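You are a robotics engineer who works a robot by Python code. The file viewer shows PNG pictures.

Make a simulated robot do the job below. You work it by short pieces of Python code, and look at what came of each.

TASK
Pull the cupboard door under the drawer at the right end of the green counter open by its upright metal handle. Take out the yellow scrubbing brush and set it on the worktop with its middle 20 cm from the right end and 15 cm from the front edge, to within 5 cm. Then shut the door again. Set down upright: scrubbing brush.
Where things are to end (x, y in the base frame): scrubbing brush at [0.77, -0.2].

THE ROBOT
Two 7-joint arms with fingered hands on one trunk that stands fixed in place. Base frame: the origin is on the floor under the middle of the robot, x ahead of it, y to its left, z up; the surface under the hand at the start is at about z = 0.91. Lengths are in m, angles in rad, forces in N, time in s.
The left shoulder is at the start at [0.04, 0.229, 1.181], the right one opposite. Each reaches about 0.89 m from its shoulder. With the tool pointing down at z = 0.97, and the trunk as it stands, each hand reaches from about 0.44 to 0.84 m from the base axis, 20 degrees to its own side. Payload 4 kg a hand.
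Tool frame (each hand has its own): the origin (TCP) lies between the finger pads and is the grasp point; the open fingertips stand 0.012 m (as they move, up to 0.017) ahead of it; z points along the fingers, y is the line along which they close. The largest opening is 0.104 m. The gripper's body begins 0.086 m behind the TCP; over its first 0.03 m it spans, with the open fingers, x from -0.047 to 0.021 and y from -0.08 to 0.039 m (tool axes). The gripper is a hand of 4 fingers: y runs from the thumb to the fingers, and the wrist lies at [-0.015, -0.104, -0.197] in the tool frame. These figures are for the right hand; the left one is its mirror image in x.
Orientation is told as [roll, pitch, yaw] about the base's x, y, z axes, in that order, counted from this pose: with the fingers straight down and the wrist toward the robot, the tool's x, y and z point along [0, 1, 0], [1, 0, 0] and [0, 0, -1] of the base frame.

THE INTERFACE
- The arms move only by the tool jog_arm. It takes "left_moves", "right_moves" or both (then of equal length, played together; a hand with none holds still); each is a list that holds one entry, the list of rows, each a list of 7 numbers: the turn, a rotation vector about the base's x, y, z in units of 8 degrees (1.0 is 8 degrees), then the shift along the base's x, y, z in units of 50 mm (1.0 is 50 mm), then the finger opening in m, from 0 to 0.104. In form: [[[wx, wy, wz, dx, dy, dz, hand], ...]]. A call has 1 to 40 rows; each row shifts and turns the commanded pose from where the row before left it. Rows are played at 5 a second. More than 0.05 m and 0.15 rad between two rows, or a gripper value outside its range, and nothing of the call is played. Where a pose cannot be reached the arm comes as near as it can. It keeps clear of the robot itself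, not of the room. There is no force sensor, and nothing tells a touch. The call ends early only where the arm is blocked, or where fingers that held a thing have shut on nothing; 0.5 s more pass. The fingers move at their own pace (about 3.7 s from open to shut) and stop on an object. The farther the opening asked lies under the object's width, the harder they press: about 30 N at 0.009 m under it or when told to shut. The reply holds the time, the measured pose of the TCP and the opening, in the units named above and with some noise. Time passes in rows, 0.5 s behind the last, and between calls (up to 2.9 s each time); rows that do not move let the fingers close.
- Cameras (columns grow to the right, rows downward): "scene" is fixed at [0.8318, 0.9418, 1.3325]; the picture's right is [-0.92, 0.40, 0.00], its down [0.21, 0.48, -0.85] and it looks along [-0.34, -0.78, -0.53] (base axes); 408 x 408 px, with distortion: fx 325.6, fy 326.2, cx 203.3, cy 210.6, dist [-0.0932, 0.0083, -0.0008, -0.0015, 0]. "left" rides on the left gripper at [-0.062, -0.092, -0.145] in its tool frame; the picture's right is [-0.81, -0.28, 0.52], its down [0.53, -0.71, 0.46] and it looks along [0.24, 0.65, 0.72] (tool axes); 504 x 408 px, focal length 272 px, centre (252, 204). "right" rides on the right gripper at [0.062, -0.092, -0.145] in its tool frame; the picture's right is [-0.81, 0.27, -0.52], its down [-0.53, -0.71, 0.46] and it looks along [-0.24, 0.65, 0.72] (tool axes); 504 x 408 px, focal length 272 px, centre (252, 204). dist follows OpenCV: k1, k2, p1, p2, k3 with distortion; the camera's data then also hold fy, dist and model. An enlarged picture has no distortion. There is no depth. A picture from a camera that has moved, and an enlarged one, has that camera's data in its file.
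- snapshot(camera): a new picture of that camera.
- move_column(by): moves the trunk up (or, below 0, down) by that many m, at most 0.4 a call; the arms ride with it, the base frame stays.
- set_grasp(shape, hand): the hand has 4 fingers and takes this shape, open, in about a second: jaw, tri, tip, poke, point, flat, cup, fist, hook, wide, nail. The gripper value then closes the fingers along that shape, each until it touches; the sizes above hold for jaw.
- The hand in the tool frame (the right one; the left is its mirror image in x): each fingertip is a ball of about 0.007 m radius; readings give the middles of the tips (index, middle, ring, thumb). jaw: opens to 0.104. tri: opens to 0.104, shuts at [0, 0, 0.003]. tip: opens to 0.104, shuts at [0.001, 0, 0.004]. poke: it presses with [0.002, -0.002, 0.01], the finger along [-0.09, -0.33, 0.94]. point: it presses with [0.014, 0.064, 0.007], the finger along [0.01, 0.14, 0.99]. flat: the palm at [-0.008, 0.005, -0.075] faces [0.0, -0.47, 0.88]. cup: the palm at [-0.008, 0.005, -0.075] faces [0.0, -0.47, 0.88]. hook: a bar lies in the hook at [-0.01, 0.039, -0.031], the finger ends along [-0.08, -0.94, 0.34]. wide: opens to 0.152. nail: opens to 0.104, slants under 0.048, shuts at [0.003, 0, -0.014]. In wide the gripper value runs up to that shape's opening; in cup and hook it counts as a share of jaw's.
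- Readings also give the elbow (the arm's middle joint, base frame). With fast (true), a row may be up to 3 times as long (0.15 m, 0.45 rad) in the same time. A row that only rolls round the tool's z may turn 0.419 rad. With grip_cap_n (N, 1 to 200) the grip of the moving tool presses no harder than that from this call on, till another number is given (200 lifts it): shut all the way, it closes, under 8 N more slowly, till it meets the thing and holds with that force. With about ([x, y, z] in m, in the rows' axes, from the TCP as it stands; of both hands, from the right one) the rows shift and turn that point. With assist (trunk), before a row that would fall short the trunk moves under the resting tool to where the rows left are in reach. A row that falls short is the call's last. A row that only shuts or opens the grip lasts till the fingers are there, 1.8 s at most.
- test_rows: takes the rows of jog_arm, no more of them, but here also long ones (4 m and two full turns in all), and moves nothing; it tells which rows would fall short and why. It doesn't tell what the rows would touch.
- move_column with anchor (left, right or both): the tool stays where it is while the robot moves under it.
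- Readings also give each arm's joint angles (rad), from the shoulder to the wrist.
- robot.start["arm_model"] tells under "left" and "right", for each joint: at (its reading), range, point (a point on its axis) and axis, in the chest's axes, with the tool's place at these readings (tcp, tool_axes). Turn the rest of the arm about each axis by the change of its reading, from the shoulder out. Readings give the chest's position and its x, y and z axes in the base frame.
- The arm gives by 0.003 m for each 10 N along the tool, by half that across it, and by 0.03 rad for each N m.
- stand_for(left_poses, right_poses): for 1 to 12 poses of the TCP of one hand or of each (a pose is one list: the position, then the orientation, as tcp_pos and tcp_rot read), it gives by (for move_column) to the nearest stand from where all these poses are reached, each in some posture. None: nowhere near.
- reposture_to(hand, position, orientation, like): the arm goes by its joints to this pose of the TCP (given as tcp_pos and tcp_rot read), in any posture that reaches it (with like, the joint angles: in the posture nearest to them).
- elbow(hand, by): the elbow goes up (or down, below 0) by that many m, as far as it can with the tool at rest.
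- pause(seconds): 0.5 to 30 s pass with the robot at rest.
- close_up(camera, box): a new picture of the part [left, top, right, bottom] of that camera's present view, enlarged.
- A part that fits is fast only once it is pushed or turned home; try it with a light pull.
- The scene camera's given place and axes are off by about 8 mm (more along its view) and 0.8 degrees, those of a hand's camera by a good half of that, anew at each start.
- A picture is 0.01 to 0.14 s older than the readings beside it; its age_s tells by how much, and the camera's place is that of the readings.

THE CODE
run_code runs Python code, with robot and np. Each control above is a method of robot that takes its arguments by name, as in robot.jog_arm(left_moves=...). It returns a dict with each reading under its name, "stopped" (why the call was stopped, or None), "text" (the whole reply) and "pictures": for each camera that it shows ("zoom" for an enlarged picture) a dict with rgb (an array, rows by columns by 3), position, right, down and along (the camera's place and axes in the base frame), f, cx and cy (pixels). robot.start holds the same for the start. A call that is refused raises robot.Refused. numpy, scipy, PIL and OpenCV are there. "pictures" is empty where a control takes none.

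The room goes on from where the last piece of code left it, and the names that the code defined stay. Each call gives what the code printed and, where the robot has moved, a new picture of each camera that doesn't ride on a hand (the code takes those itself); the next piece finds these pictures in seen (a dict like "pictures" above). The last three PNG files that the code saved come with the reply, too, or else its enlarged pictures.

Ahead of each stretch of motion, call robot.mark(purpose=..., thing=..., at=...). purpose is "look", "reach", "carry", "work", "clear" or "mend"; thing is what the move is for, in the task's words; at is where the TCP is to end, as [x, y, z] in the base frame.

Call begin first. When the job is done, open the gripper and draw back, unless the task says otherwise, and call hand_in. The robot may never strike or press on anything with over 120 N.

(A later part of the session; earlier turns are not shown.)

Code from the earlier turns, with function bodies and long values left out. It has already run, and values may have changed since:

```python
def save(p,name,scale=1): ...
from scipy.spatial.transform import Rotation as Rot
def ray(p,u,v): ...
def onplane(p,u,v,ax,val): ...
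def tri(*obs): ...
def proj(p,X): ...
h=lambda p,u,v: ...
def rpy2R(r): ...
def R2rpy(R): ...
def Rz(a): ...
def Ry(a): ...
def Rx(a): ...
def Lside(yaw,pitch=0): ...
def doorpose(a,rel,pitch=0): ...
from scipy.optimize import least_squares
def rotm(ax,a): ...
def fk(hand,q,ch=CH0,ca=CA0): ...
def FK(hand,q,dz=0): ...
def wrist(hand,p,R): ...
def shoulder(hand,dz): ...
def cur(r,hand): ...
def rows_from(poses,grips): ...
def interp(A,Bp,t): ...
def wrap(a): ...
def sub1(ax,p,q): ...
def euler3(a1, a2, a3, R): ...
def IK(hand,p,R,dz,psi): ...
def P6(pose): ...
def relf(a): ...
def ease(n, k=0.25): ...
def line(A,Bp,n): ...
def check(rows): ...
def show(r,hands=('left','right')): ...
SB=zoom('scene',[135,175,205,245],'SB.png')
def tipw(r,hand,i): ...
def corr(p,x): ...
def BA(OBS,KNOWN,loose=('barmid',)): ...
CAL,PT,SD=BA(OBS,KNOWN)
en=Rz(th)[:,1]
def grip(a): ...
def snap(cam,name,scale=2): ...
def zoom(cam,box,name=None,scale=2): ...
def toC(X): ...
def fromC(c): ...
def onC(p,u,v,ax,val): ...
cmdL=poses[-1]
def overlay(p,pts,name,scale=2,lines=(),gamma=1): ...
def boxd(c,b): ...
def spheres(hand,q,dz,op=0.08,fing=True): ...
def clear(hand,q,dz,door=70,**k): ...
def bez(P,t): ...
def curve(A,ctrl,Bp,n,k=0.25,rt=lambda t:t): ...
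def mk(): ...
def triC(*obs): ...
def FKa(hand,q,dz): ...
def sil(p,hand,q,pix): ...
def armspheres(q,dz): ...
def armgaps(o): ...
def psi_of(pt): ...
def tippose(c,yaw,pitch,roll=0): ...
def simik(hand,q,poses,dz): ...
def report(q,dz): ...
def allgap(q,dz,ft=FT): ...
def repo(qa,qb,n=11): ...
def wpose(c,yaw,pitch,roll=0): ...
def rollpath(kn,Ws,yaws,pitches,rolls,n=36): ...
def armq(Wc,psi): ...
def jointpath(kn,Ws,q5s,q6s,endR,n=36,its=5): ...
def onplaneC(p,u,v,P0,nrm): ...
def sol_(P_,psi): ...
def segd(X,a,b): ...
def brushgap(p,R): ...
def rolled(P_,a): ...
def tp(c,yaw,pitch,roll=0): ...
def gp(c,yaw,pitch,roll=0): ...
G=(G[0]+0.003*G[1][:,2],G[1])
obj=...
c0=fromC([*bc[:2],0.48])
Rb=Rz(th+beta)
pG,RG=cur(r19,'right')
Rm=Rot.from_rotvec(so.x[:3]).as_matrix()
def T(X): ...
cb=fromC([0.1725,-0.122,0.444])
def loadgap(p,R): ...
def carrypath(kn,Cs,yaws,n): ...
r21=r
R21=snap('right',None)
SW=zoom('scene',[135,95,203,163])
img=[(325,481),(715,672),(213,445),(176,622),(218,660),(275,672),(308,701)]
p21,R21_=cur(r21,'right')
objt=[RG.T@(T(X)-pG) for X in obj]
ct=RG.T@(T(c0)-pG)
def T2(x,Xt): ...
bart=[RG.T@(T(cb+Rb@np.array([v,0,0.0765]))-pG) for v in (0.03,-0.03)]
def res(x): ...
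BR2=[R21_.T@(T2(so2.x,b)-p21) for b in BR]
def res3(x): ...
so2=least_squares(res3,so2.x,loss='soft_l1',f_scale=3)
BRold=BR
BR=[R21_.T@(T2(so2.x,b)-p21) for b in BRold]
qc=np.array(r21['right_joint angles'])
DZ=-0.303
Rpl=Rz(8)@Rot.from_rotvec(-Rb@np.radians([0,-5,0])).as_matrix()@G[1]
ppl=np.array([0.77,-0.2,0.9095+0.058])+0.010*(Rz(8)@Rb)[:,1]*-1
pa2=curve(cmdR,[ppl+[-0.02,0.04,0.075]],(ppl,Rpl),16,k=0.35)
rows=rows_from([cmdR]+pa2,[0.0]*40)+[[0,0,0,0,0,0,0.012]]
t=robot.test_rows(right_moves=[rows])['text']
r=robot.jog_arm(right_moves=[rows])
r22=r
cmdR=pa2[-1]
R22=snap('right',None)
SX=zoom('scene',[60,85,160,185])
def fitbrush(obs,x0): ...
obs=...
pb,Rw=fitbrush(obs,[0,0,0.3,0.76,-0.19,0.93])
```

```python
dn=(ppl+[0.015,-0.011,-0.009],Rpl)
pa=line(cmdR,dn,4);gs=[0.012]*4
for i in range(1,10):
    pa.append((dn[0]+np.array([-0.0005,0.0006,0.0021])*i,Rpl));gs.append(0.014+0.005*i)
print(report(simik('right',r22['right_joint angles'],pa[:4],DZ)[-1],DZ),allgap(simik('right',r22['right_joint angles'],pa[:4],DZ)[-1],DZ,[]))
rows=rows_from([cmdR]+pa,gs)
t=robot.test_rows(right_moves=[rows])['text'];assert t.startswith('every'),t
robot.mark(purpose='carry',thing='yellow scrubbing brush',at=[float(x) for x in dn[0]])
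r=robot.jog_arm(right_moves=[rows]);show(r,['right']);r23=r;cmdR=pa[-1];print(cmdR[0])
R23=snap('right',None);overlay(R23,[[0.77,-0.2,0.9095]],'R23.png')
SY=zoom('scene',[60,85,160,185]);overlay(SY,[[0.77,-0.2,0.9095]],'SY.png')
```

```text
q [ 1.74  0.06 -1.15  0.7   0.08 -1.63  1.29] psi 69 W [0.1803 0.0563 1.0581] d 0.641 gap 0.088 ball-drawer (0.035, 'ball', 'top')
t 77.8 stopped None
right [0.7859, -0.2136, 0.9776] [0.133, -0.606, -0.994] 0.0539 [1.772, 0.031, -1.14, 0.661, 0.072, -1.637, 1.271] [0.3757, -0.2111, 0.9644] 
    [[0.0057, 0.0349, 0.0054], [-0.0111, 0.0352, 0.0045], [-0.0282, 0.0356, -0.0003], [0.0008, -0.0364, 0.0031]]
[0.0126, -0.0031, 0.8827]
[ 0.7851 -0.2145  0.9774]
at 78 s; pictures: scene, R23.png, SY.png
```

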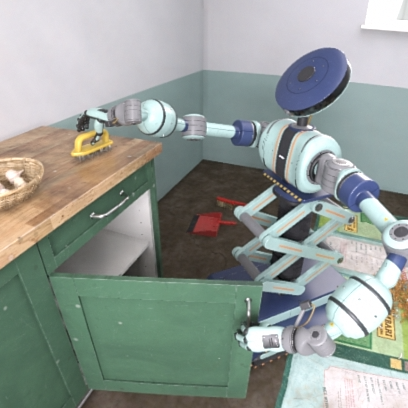

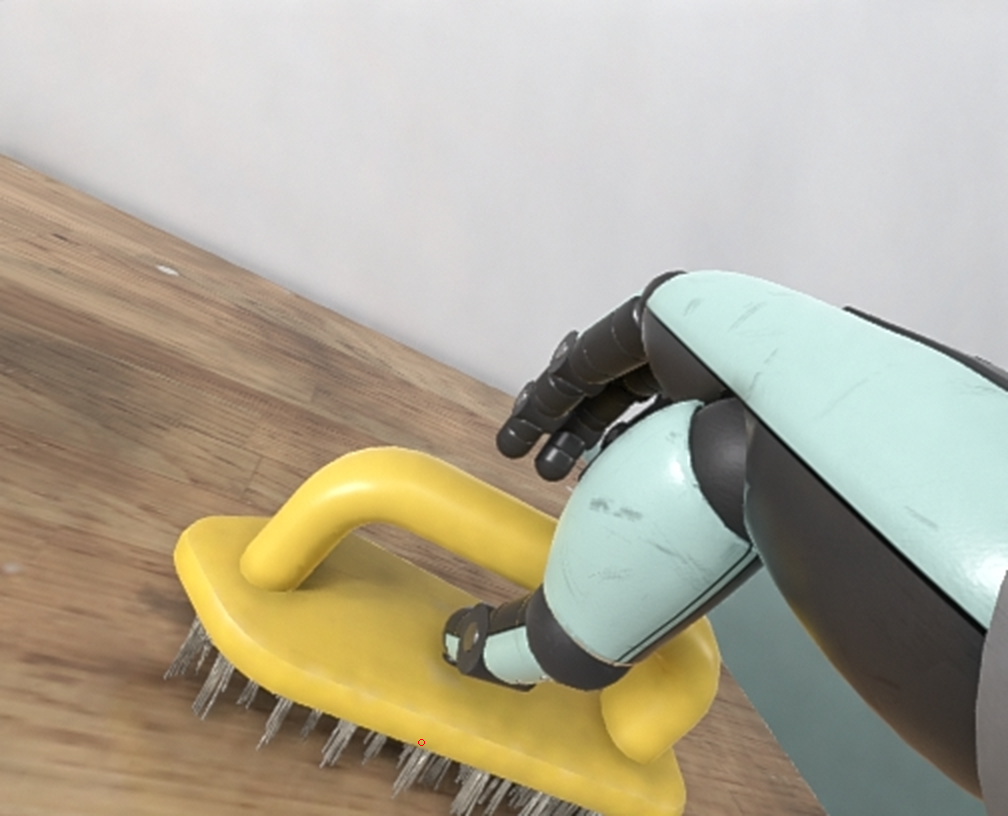

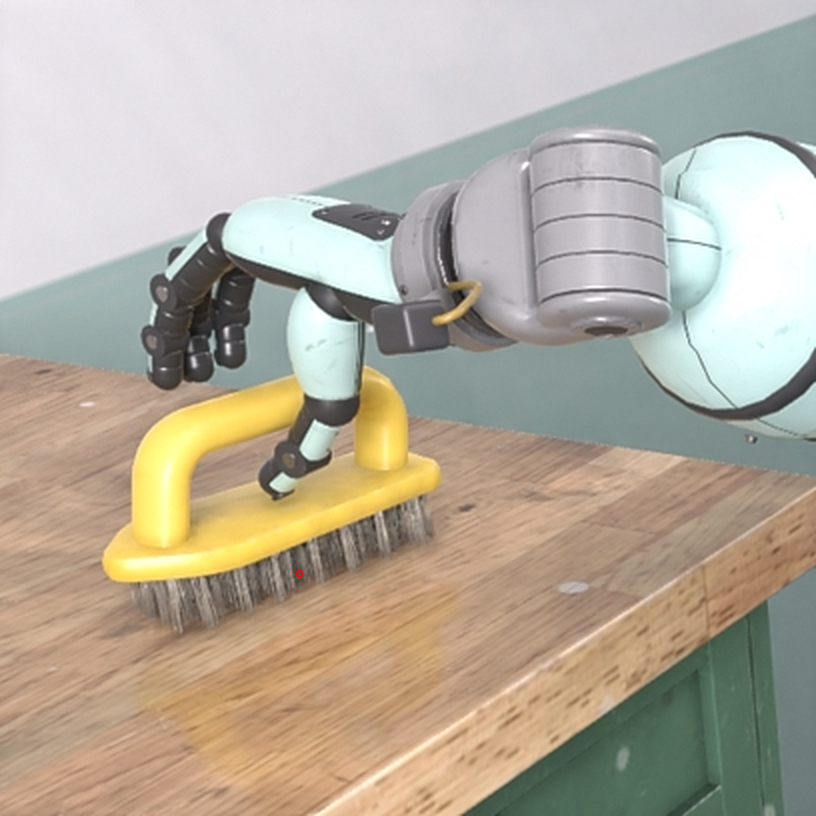

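```python
obs=[(R23,0,(270,568)),(R23,1,(636,725)),(R23,2,(192,525)),(R23,3,(166,678)),(R23,4,(201,718)),(R23,5,(259,748)),(R23,6,(324,766)),(R23,7,(395,794)),(SY,0,(160,534)),(SY,1,(381,459)),(SY,2,(104,556))]
pb,Rw=fitbrush(obs,[0,0,0.3,0.77,-0.2,0.91])
assert np.linalg.norm(pb[:2]-[0.77,-0.2])<0.03
end=(np.array([0.66,-0.14,1.11]),Rz(15)@Rpl)
pa=curve(cmdR,[cmdR[0]-0.11*Rpl[:,2]],end,11,k=0.35)
qs=simik('right',r23['right_joint angles'],pa,DZ);print(report(qs[-1],DZ),min(allgap(q,DZ,[]) for q in qs))
rows=rows_from([cmdR]+pa,[0.06,0.07]+[0.104]*20);print(check(rows))
t=robot.test_rows(right_moves=[rows])['text'];assert t.startswith('every'),t
robot.mark(purpose='clear',thing='yellow scrubbing brush',at=[float(x) for x in end[0]])
r=robot.jog_arm(right_moves=[rows]);show(r);r24=r;cmdR=pa[-1]
SZ=zoom('scene',[60,85,160,185]);overlay(SZ,[[0.77,-0.2,0.9095]],'SZ.png')
print(cmdL[0])
cl=[grip(a) for a in np.arange(67.5,-1,-2.5)]
print(robot.test_rows(left_moves=[rows_from([cmdL]+cl,[0]*40)])['text'])
for q in simik('left',r['left_joint angles'],cl,-0.3)[::3]: print(np.round(q,2))
L24=snap('left','L24.png')
```

```text
[ 4. -6. -5.  1. -2.  8.  2. -0. -6. -5. -1. -1.  3. -1.  1.  1.  1. -1.  1. -2.  4.  6.]
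bottom centre [ 0.7725 -0.2003  0.908 ] rpy [ 3.7137  1.1933 32.7593]
q [ 1.93  0.14 -1.01  1.2   0.24 -1.96  1.07] psi 70 W [0.0927 0.1972 1.2096] d 0.580 gap 0.148 elbow-side (0.054, 'ball', 'top')
(np.float64(0.027881666387232263), np.float64(0.036585395391169714))
t 80.4 stopped None
left [0.4926, 0.4343, 0.6017] [-0.964, -0.009, -0.092] 0.0001 [1.58, 1.396, -2.149, 1.358, -0.016, 0.86, 2.367] [0.1262, 0.5629, 0.8669] 
    [[-0.0057, 0.0025, 0.0032], [0.0104, 0.0075, 0.0033], [0.029, 0.0059, -0.0012], [0.0005, -0.0047, 0.0022]]
right [0.6607, -0.1385, 1.1111] [0.139, -0.607, -0.73] 0.0976 [1.943, 0.155, -1.051, 1.208, 0.284, -1.953, 1.103] [0.352, -0.2576, 1.0198] 
    [[0.0059, 0.0577, 0.0035], [-0.0113, 0.0592, 0.0041], [-0.0282, 0.0603, -0.0005], [-0.0001, -0.0605, 0.0014]]
[0.0125, -0.0032, 0.8824]
[0.4928 0.4319 0.602 ]
every row is in reach
left fingertips at the last pose, as now bent (base frame): [[0.561, -0.198, 0.604], [0.561, -0.187, 0.591], [0.553, -0.176, 0.578], [0.552, -0.198, 0.6]]
[ 1.61  1.44 -2.16  1.48 -0.07  0.78  2.41]
[ 1.63  1.52 -2.17  1.77 -0.15  0.54  2.47]
[ 1.62  1.52 -2.19  2.   -0.18  0.3   2.5 ]
[ 1.45  1.44 -2.05  2.18 -0.03  0.02  2.37]
[ 1.22  1.29 -1.82  2.28 -0.06 -0.27  2.42]
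[ 1.17  1.06 -1.77  2.32 -0.07 -0.57  2.48]
[ 1.14  0.8  -1.73  2.27 -0.05 -0.86  2.53]
[ 1.12  0.54 -1.68  2.14 -0.02 -1.1   2.57]
[ 1.11  0.29 -1.64  1.93 -0.   -1.25  2.6 ]
[ 1.11  0.06 -1.59  1.63  0.01 -1.3   2.63]
at 82 s; pictures: scene, SZ.png, L24.png
```

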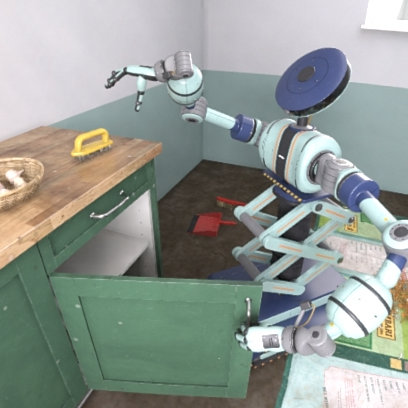

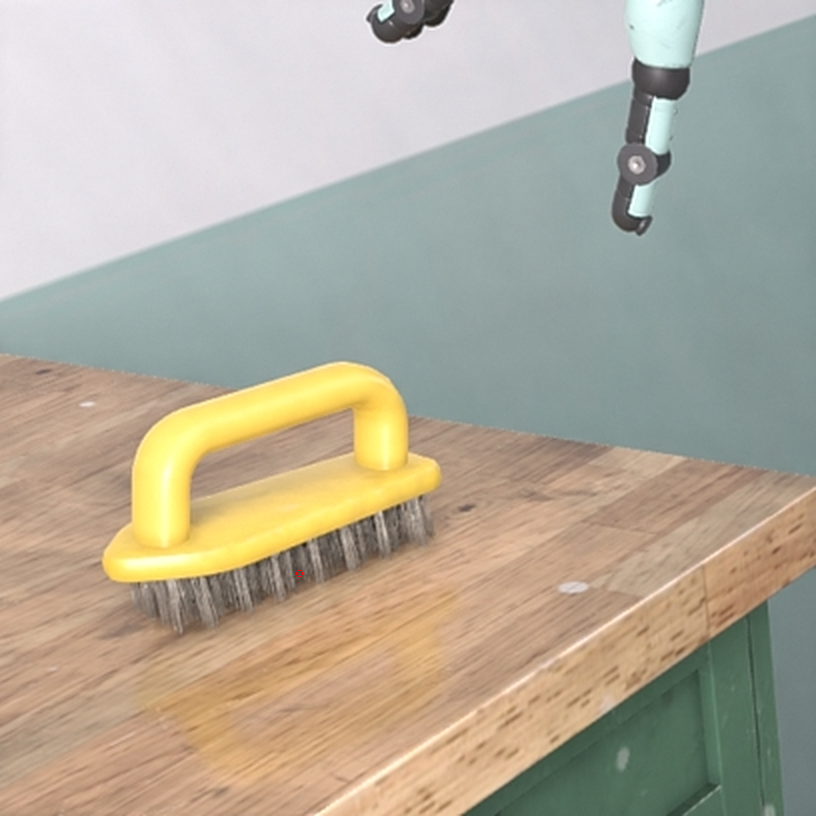

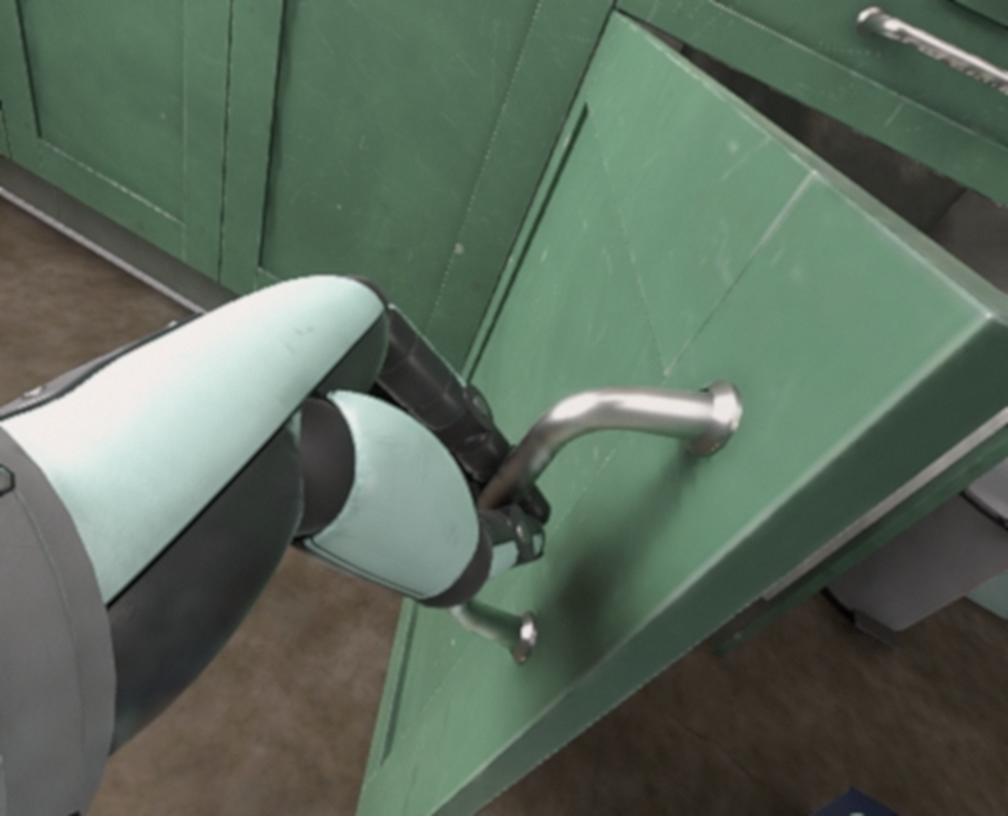

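```python
st=((cmdL[0]+cur(r24,'left')[0])/2,cmdL[1])
angs=70*(1-ease(38,0.25))
cl=[grip(a) for a in angs]
rows=rows_from([st]+cl,[0]*40);print(check(rows))
t=robot.test_rows(left_moves=[rows])['text'];assert t.startswith('every'),t
robot.mark(purpose='work',thing='cupboard door',at=[float(x) for x in cl[-1][0]])
r=robot.jog_arm(left_moves=[rows]);show(r,['left']);r25=r;cmdL=cl[-1];print(cmdL[0],R2rpy(cmdL[1]))
L25=snap('left',None);overlay(L25,[PT[n] for n in ('topfoot','lowfoot','dtr','ptr','jt')],'L25.png')
S25=zoom('scene',[135,175,205,245],'S25.png')
```

```text
(np.float64(0.023607589999876704), np.float64(0.04282819013196423))
t 92.4 stopped None
left [0.5574, -0.1969, 0.601] [-0.952, -0.012, 0.521] 0.0001 [1.066, 0.052, -1.546, 1.632, -0.021, -1.312, 2.567] [0.3451, 0.217, 0.7155] 
    [[-0.0057, 0.0025, 0.0032], [0.01, 0.0068, 0.0032], [0.028, 0.0068, -0.001], [0.0005, -0.0047, 0.0022]]
[0.0133, -0.003, 0.8826]
[ 0.5572 -0.1955  0.602 ] [-0.9599  0.      0.5192]
at 94 s; pictures: scene, L25.png, S25.png
```

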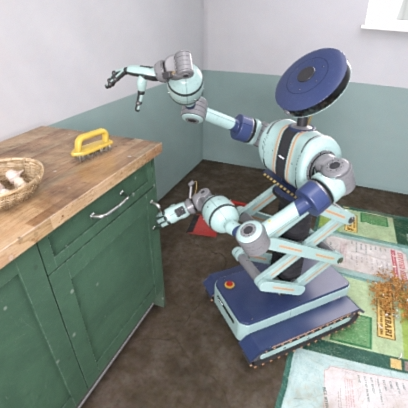

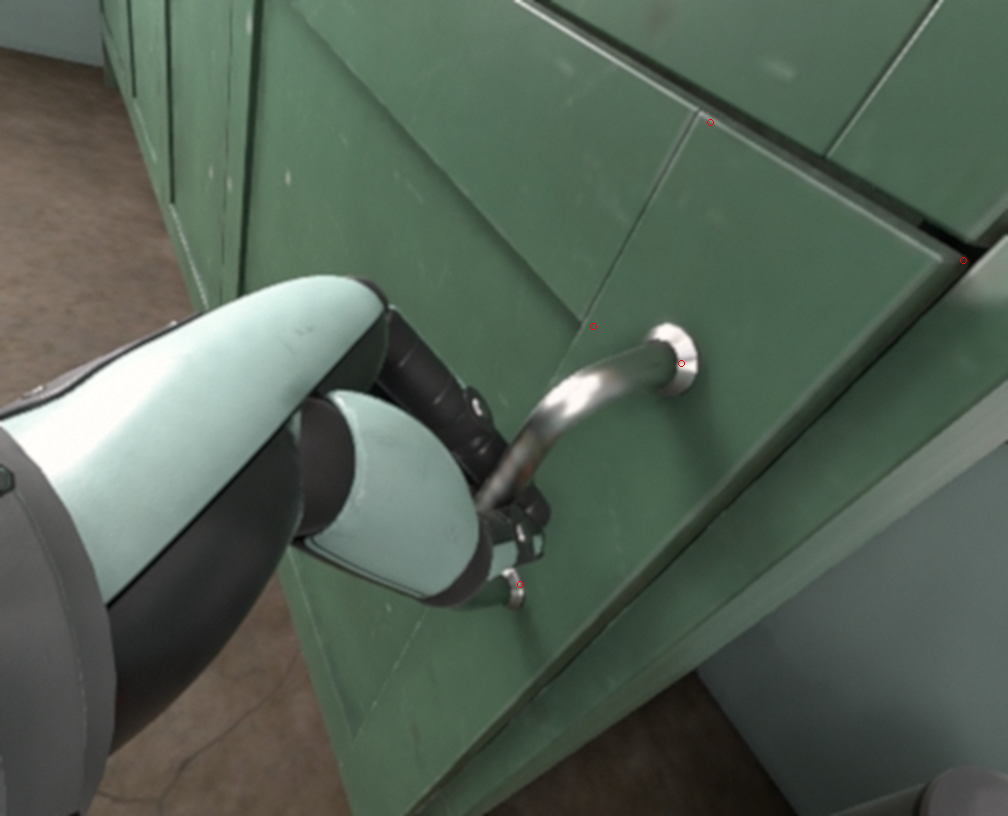

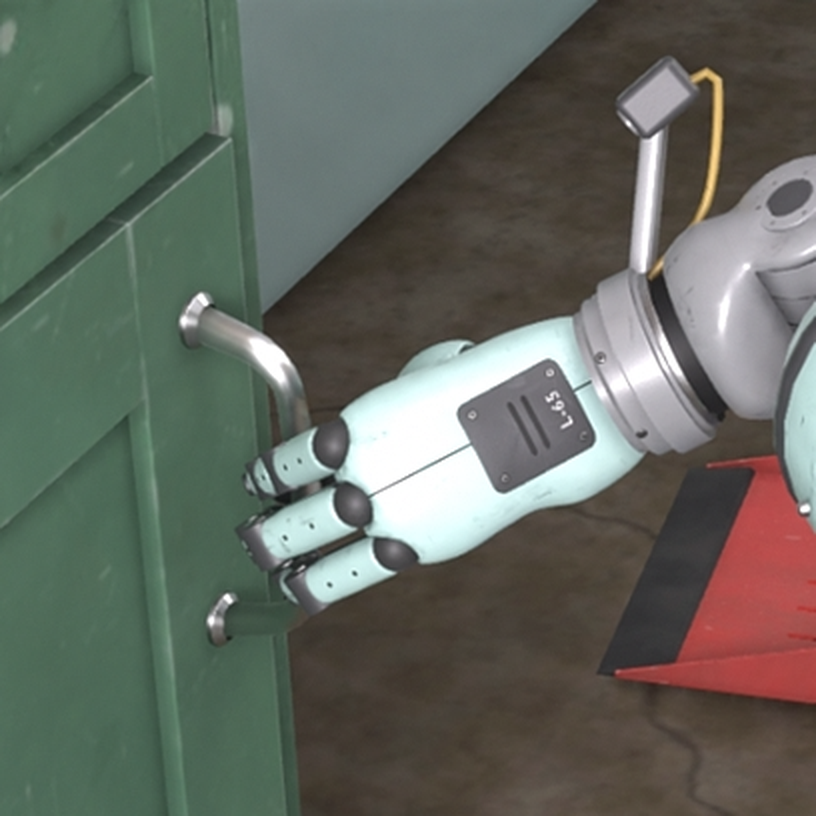

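```python
gapd=onC(*h(S25,195,320),2,0.6662)-onC(*h(SB,179,317),2,0.6662);print(gapd)
home=(cmdL[0]-en*(gapd[1]+0.0015),cmdL[1])
rows=rows_from([cmdL]+line(cmdL,home,3),[0]*3)
robot.mark(purpose='work',thing='cupboard door',at=[float(x) for x in home[0]])
r=robot.jog_arm(left_moves=[rows]);show(r,['left']);r26=r;cmdL=home;print(cmdL[0])
S26=zoom('scene',[135,175,205,245],'S26.png')
```

```text
[-0.0004  0.0063  0.    ]
t 95.2 stopped None
left [0.5614, -0.2004, 0.6006] [-0.952, -0.012, 0.52] 0.0001 [1.082, 0.04, -1.559, 1.606, -0.009, -1.299, 2.578] [0.344, 0.2138, 0.7177] 
    [[-0.0057, 0.0025, 0.0032], [0.0106, 0.0066, 0.0039], [0.0277, 0.0061, -0.0013], [0.0005, -0.0047, 0.0022]]
[0.013, -0.0031, 0.8825]
[ 0.5627 -0.201   0.602 ]
at 96 s; pictures: scene, S26.png
```

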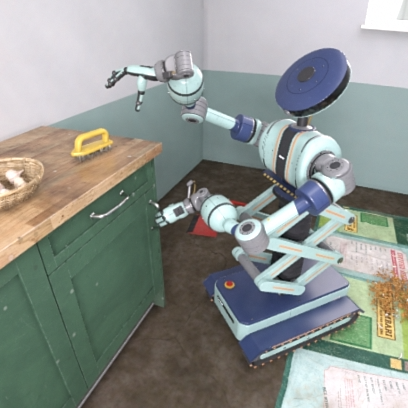

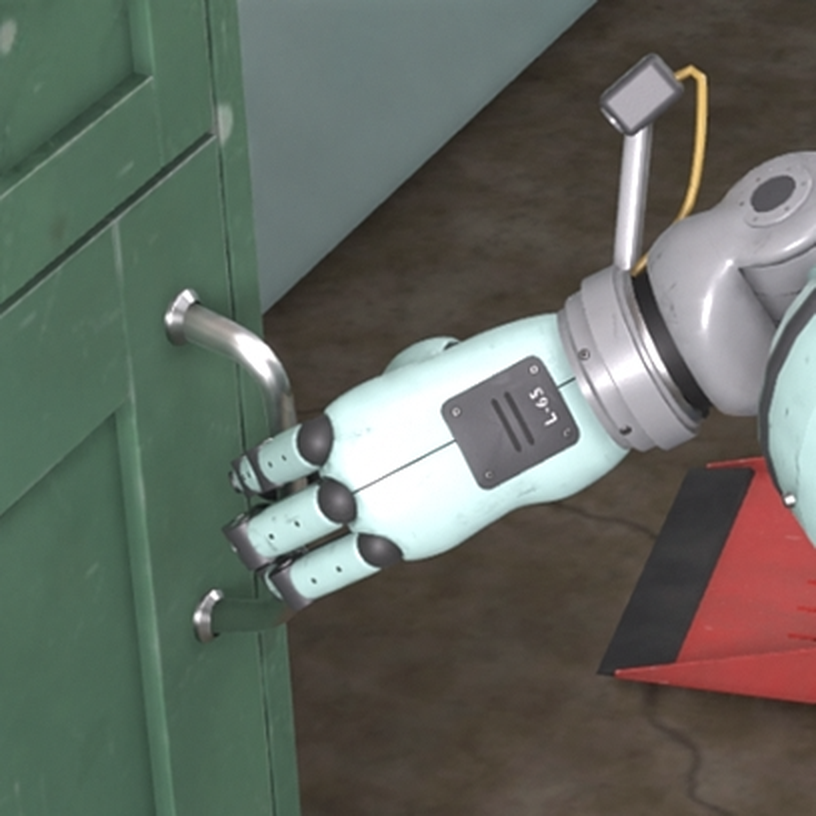

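```python
back=(cmdL[0]-0.15*cmdL[1][:,2]+np.array([0.0,0.02,0]),cmdL[1])
pa=curve(cmdL,[cmdL[0]-0.08*cmdL[1][:,2]],back,10,k=0.35)
rows=[[0,0,0,0,0,0,0.03]]+rows_from([cmdL]+pa,[0.03,0.035]+[0.104]*8);print(check(rows))
t=robot.test_rows(left_moves=[rows])['text'];assert t.startswith('every'),t
robot.mark(purpose='clear',thing='cupboard door handle',at=[float(x) for x in back[0]])
r=robot.jog_arm(left_moves=[rows]);show(r);r27=r
S27=zoom('scene',[135,175,205,245],'S27.png')
S28=zoom('scene',[0,110,204,314],'S28.png')
R28=snap('right',None);overlay(R28,[[0.77,-0.2,0.9095],[0.77,-0.2,0.986]],'R28.png')
```

```text
(np.float64(0.025110053444907122), np.float64(0.0))
t 102.8 stopped None
left [0.5008, -0.0739, 0.6874] [-0.96, 0.0, 0.518] 0.0968 [1.136, 0.412, -1.463, 2.206, 0.112, -1.525, 2.524] [0.3389, 0.3418, 0.7484] 
    [[-0.0067, 0.0566, 0.003], [0.0113, 0.0588, 0.0044], [0.0279, 0.06, 0.0001], [-0.0009, -0.0583, 0.0005]]
right [0.6596, -0.1386, 1.112] [0.141, -0.606, -0.732] 0.0976 [1.944, 0.154, -1.051, 1.208, 0.284, -1.955, 1.103] [0.3549, -0.2582, 1.0236] 
    [[0.0059, 0.0577, 0.0035], [-0.0113, 0.0592, 0.0041], [-0.0282, 0.0603, -0.0005], [-0.0001, -0.0605, 0.0014]]
[0.0131, -0.0043, 0.8826]
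at 105 s; pictures: scene, S27.png, S28.png, R28.png
```

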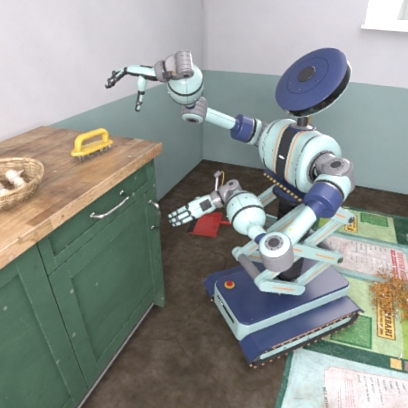

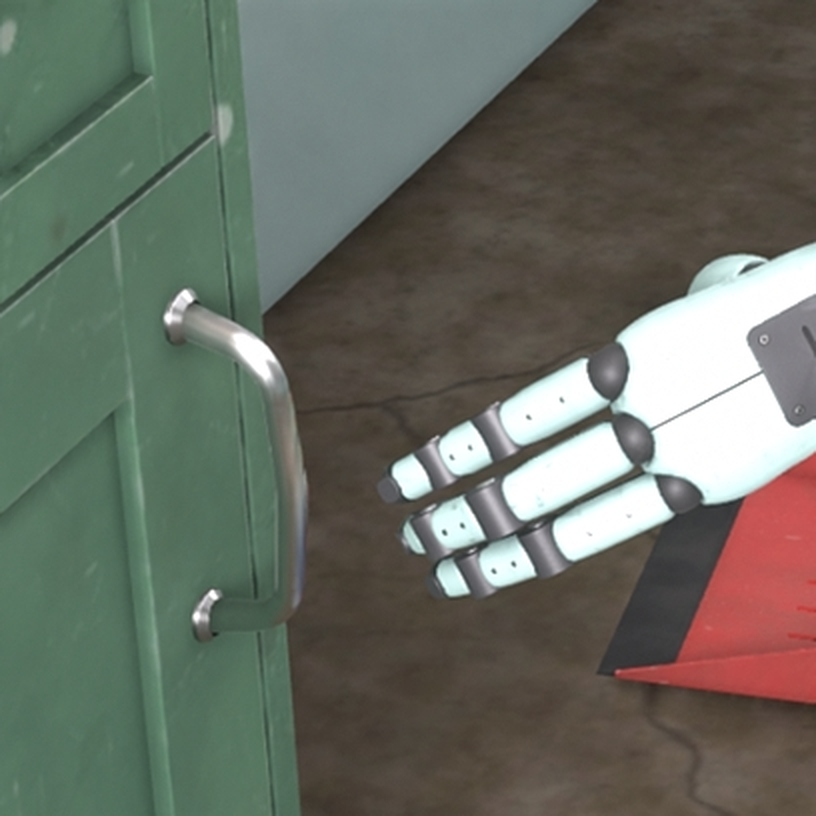

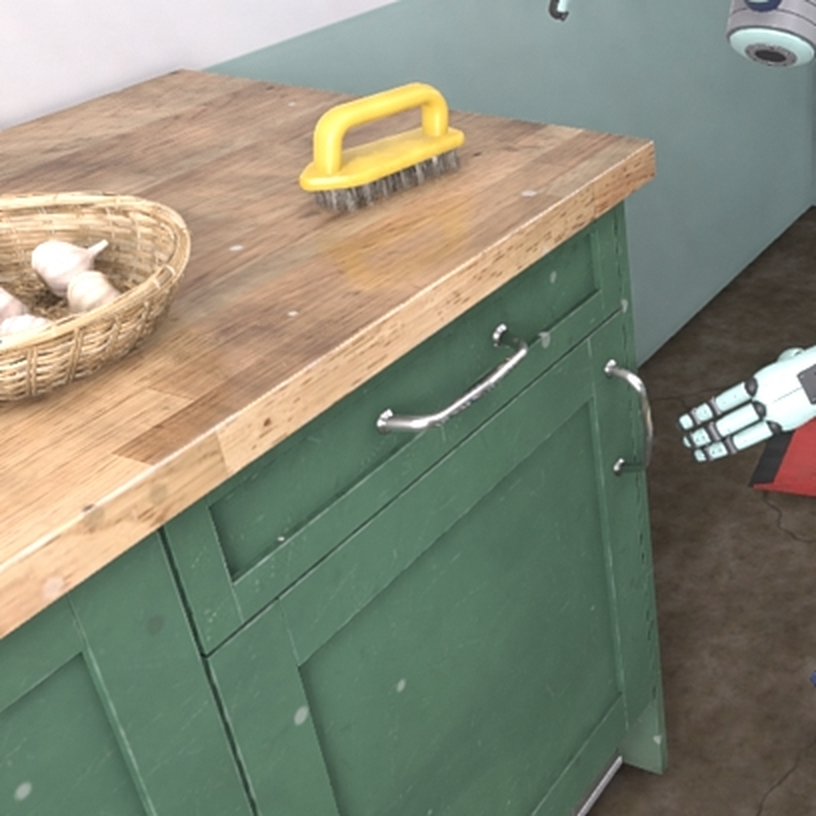

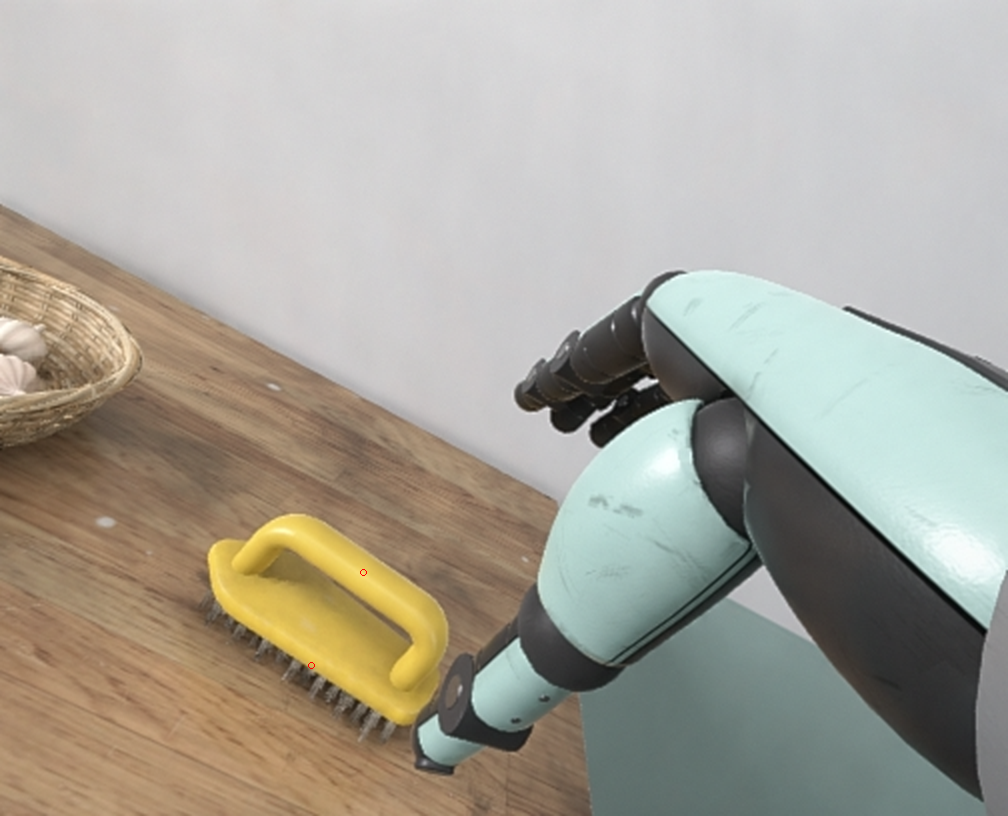

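Request:
hand_in()

```text
Handed in.
```

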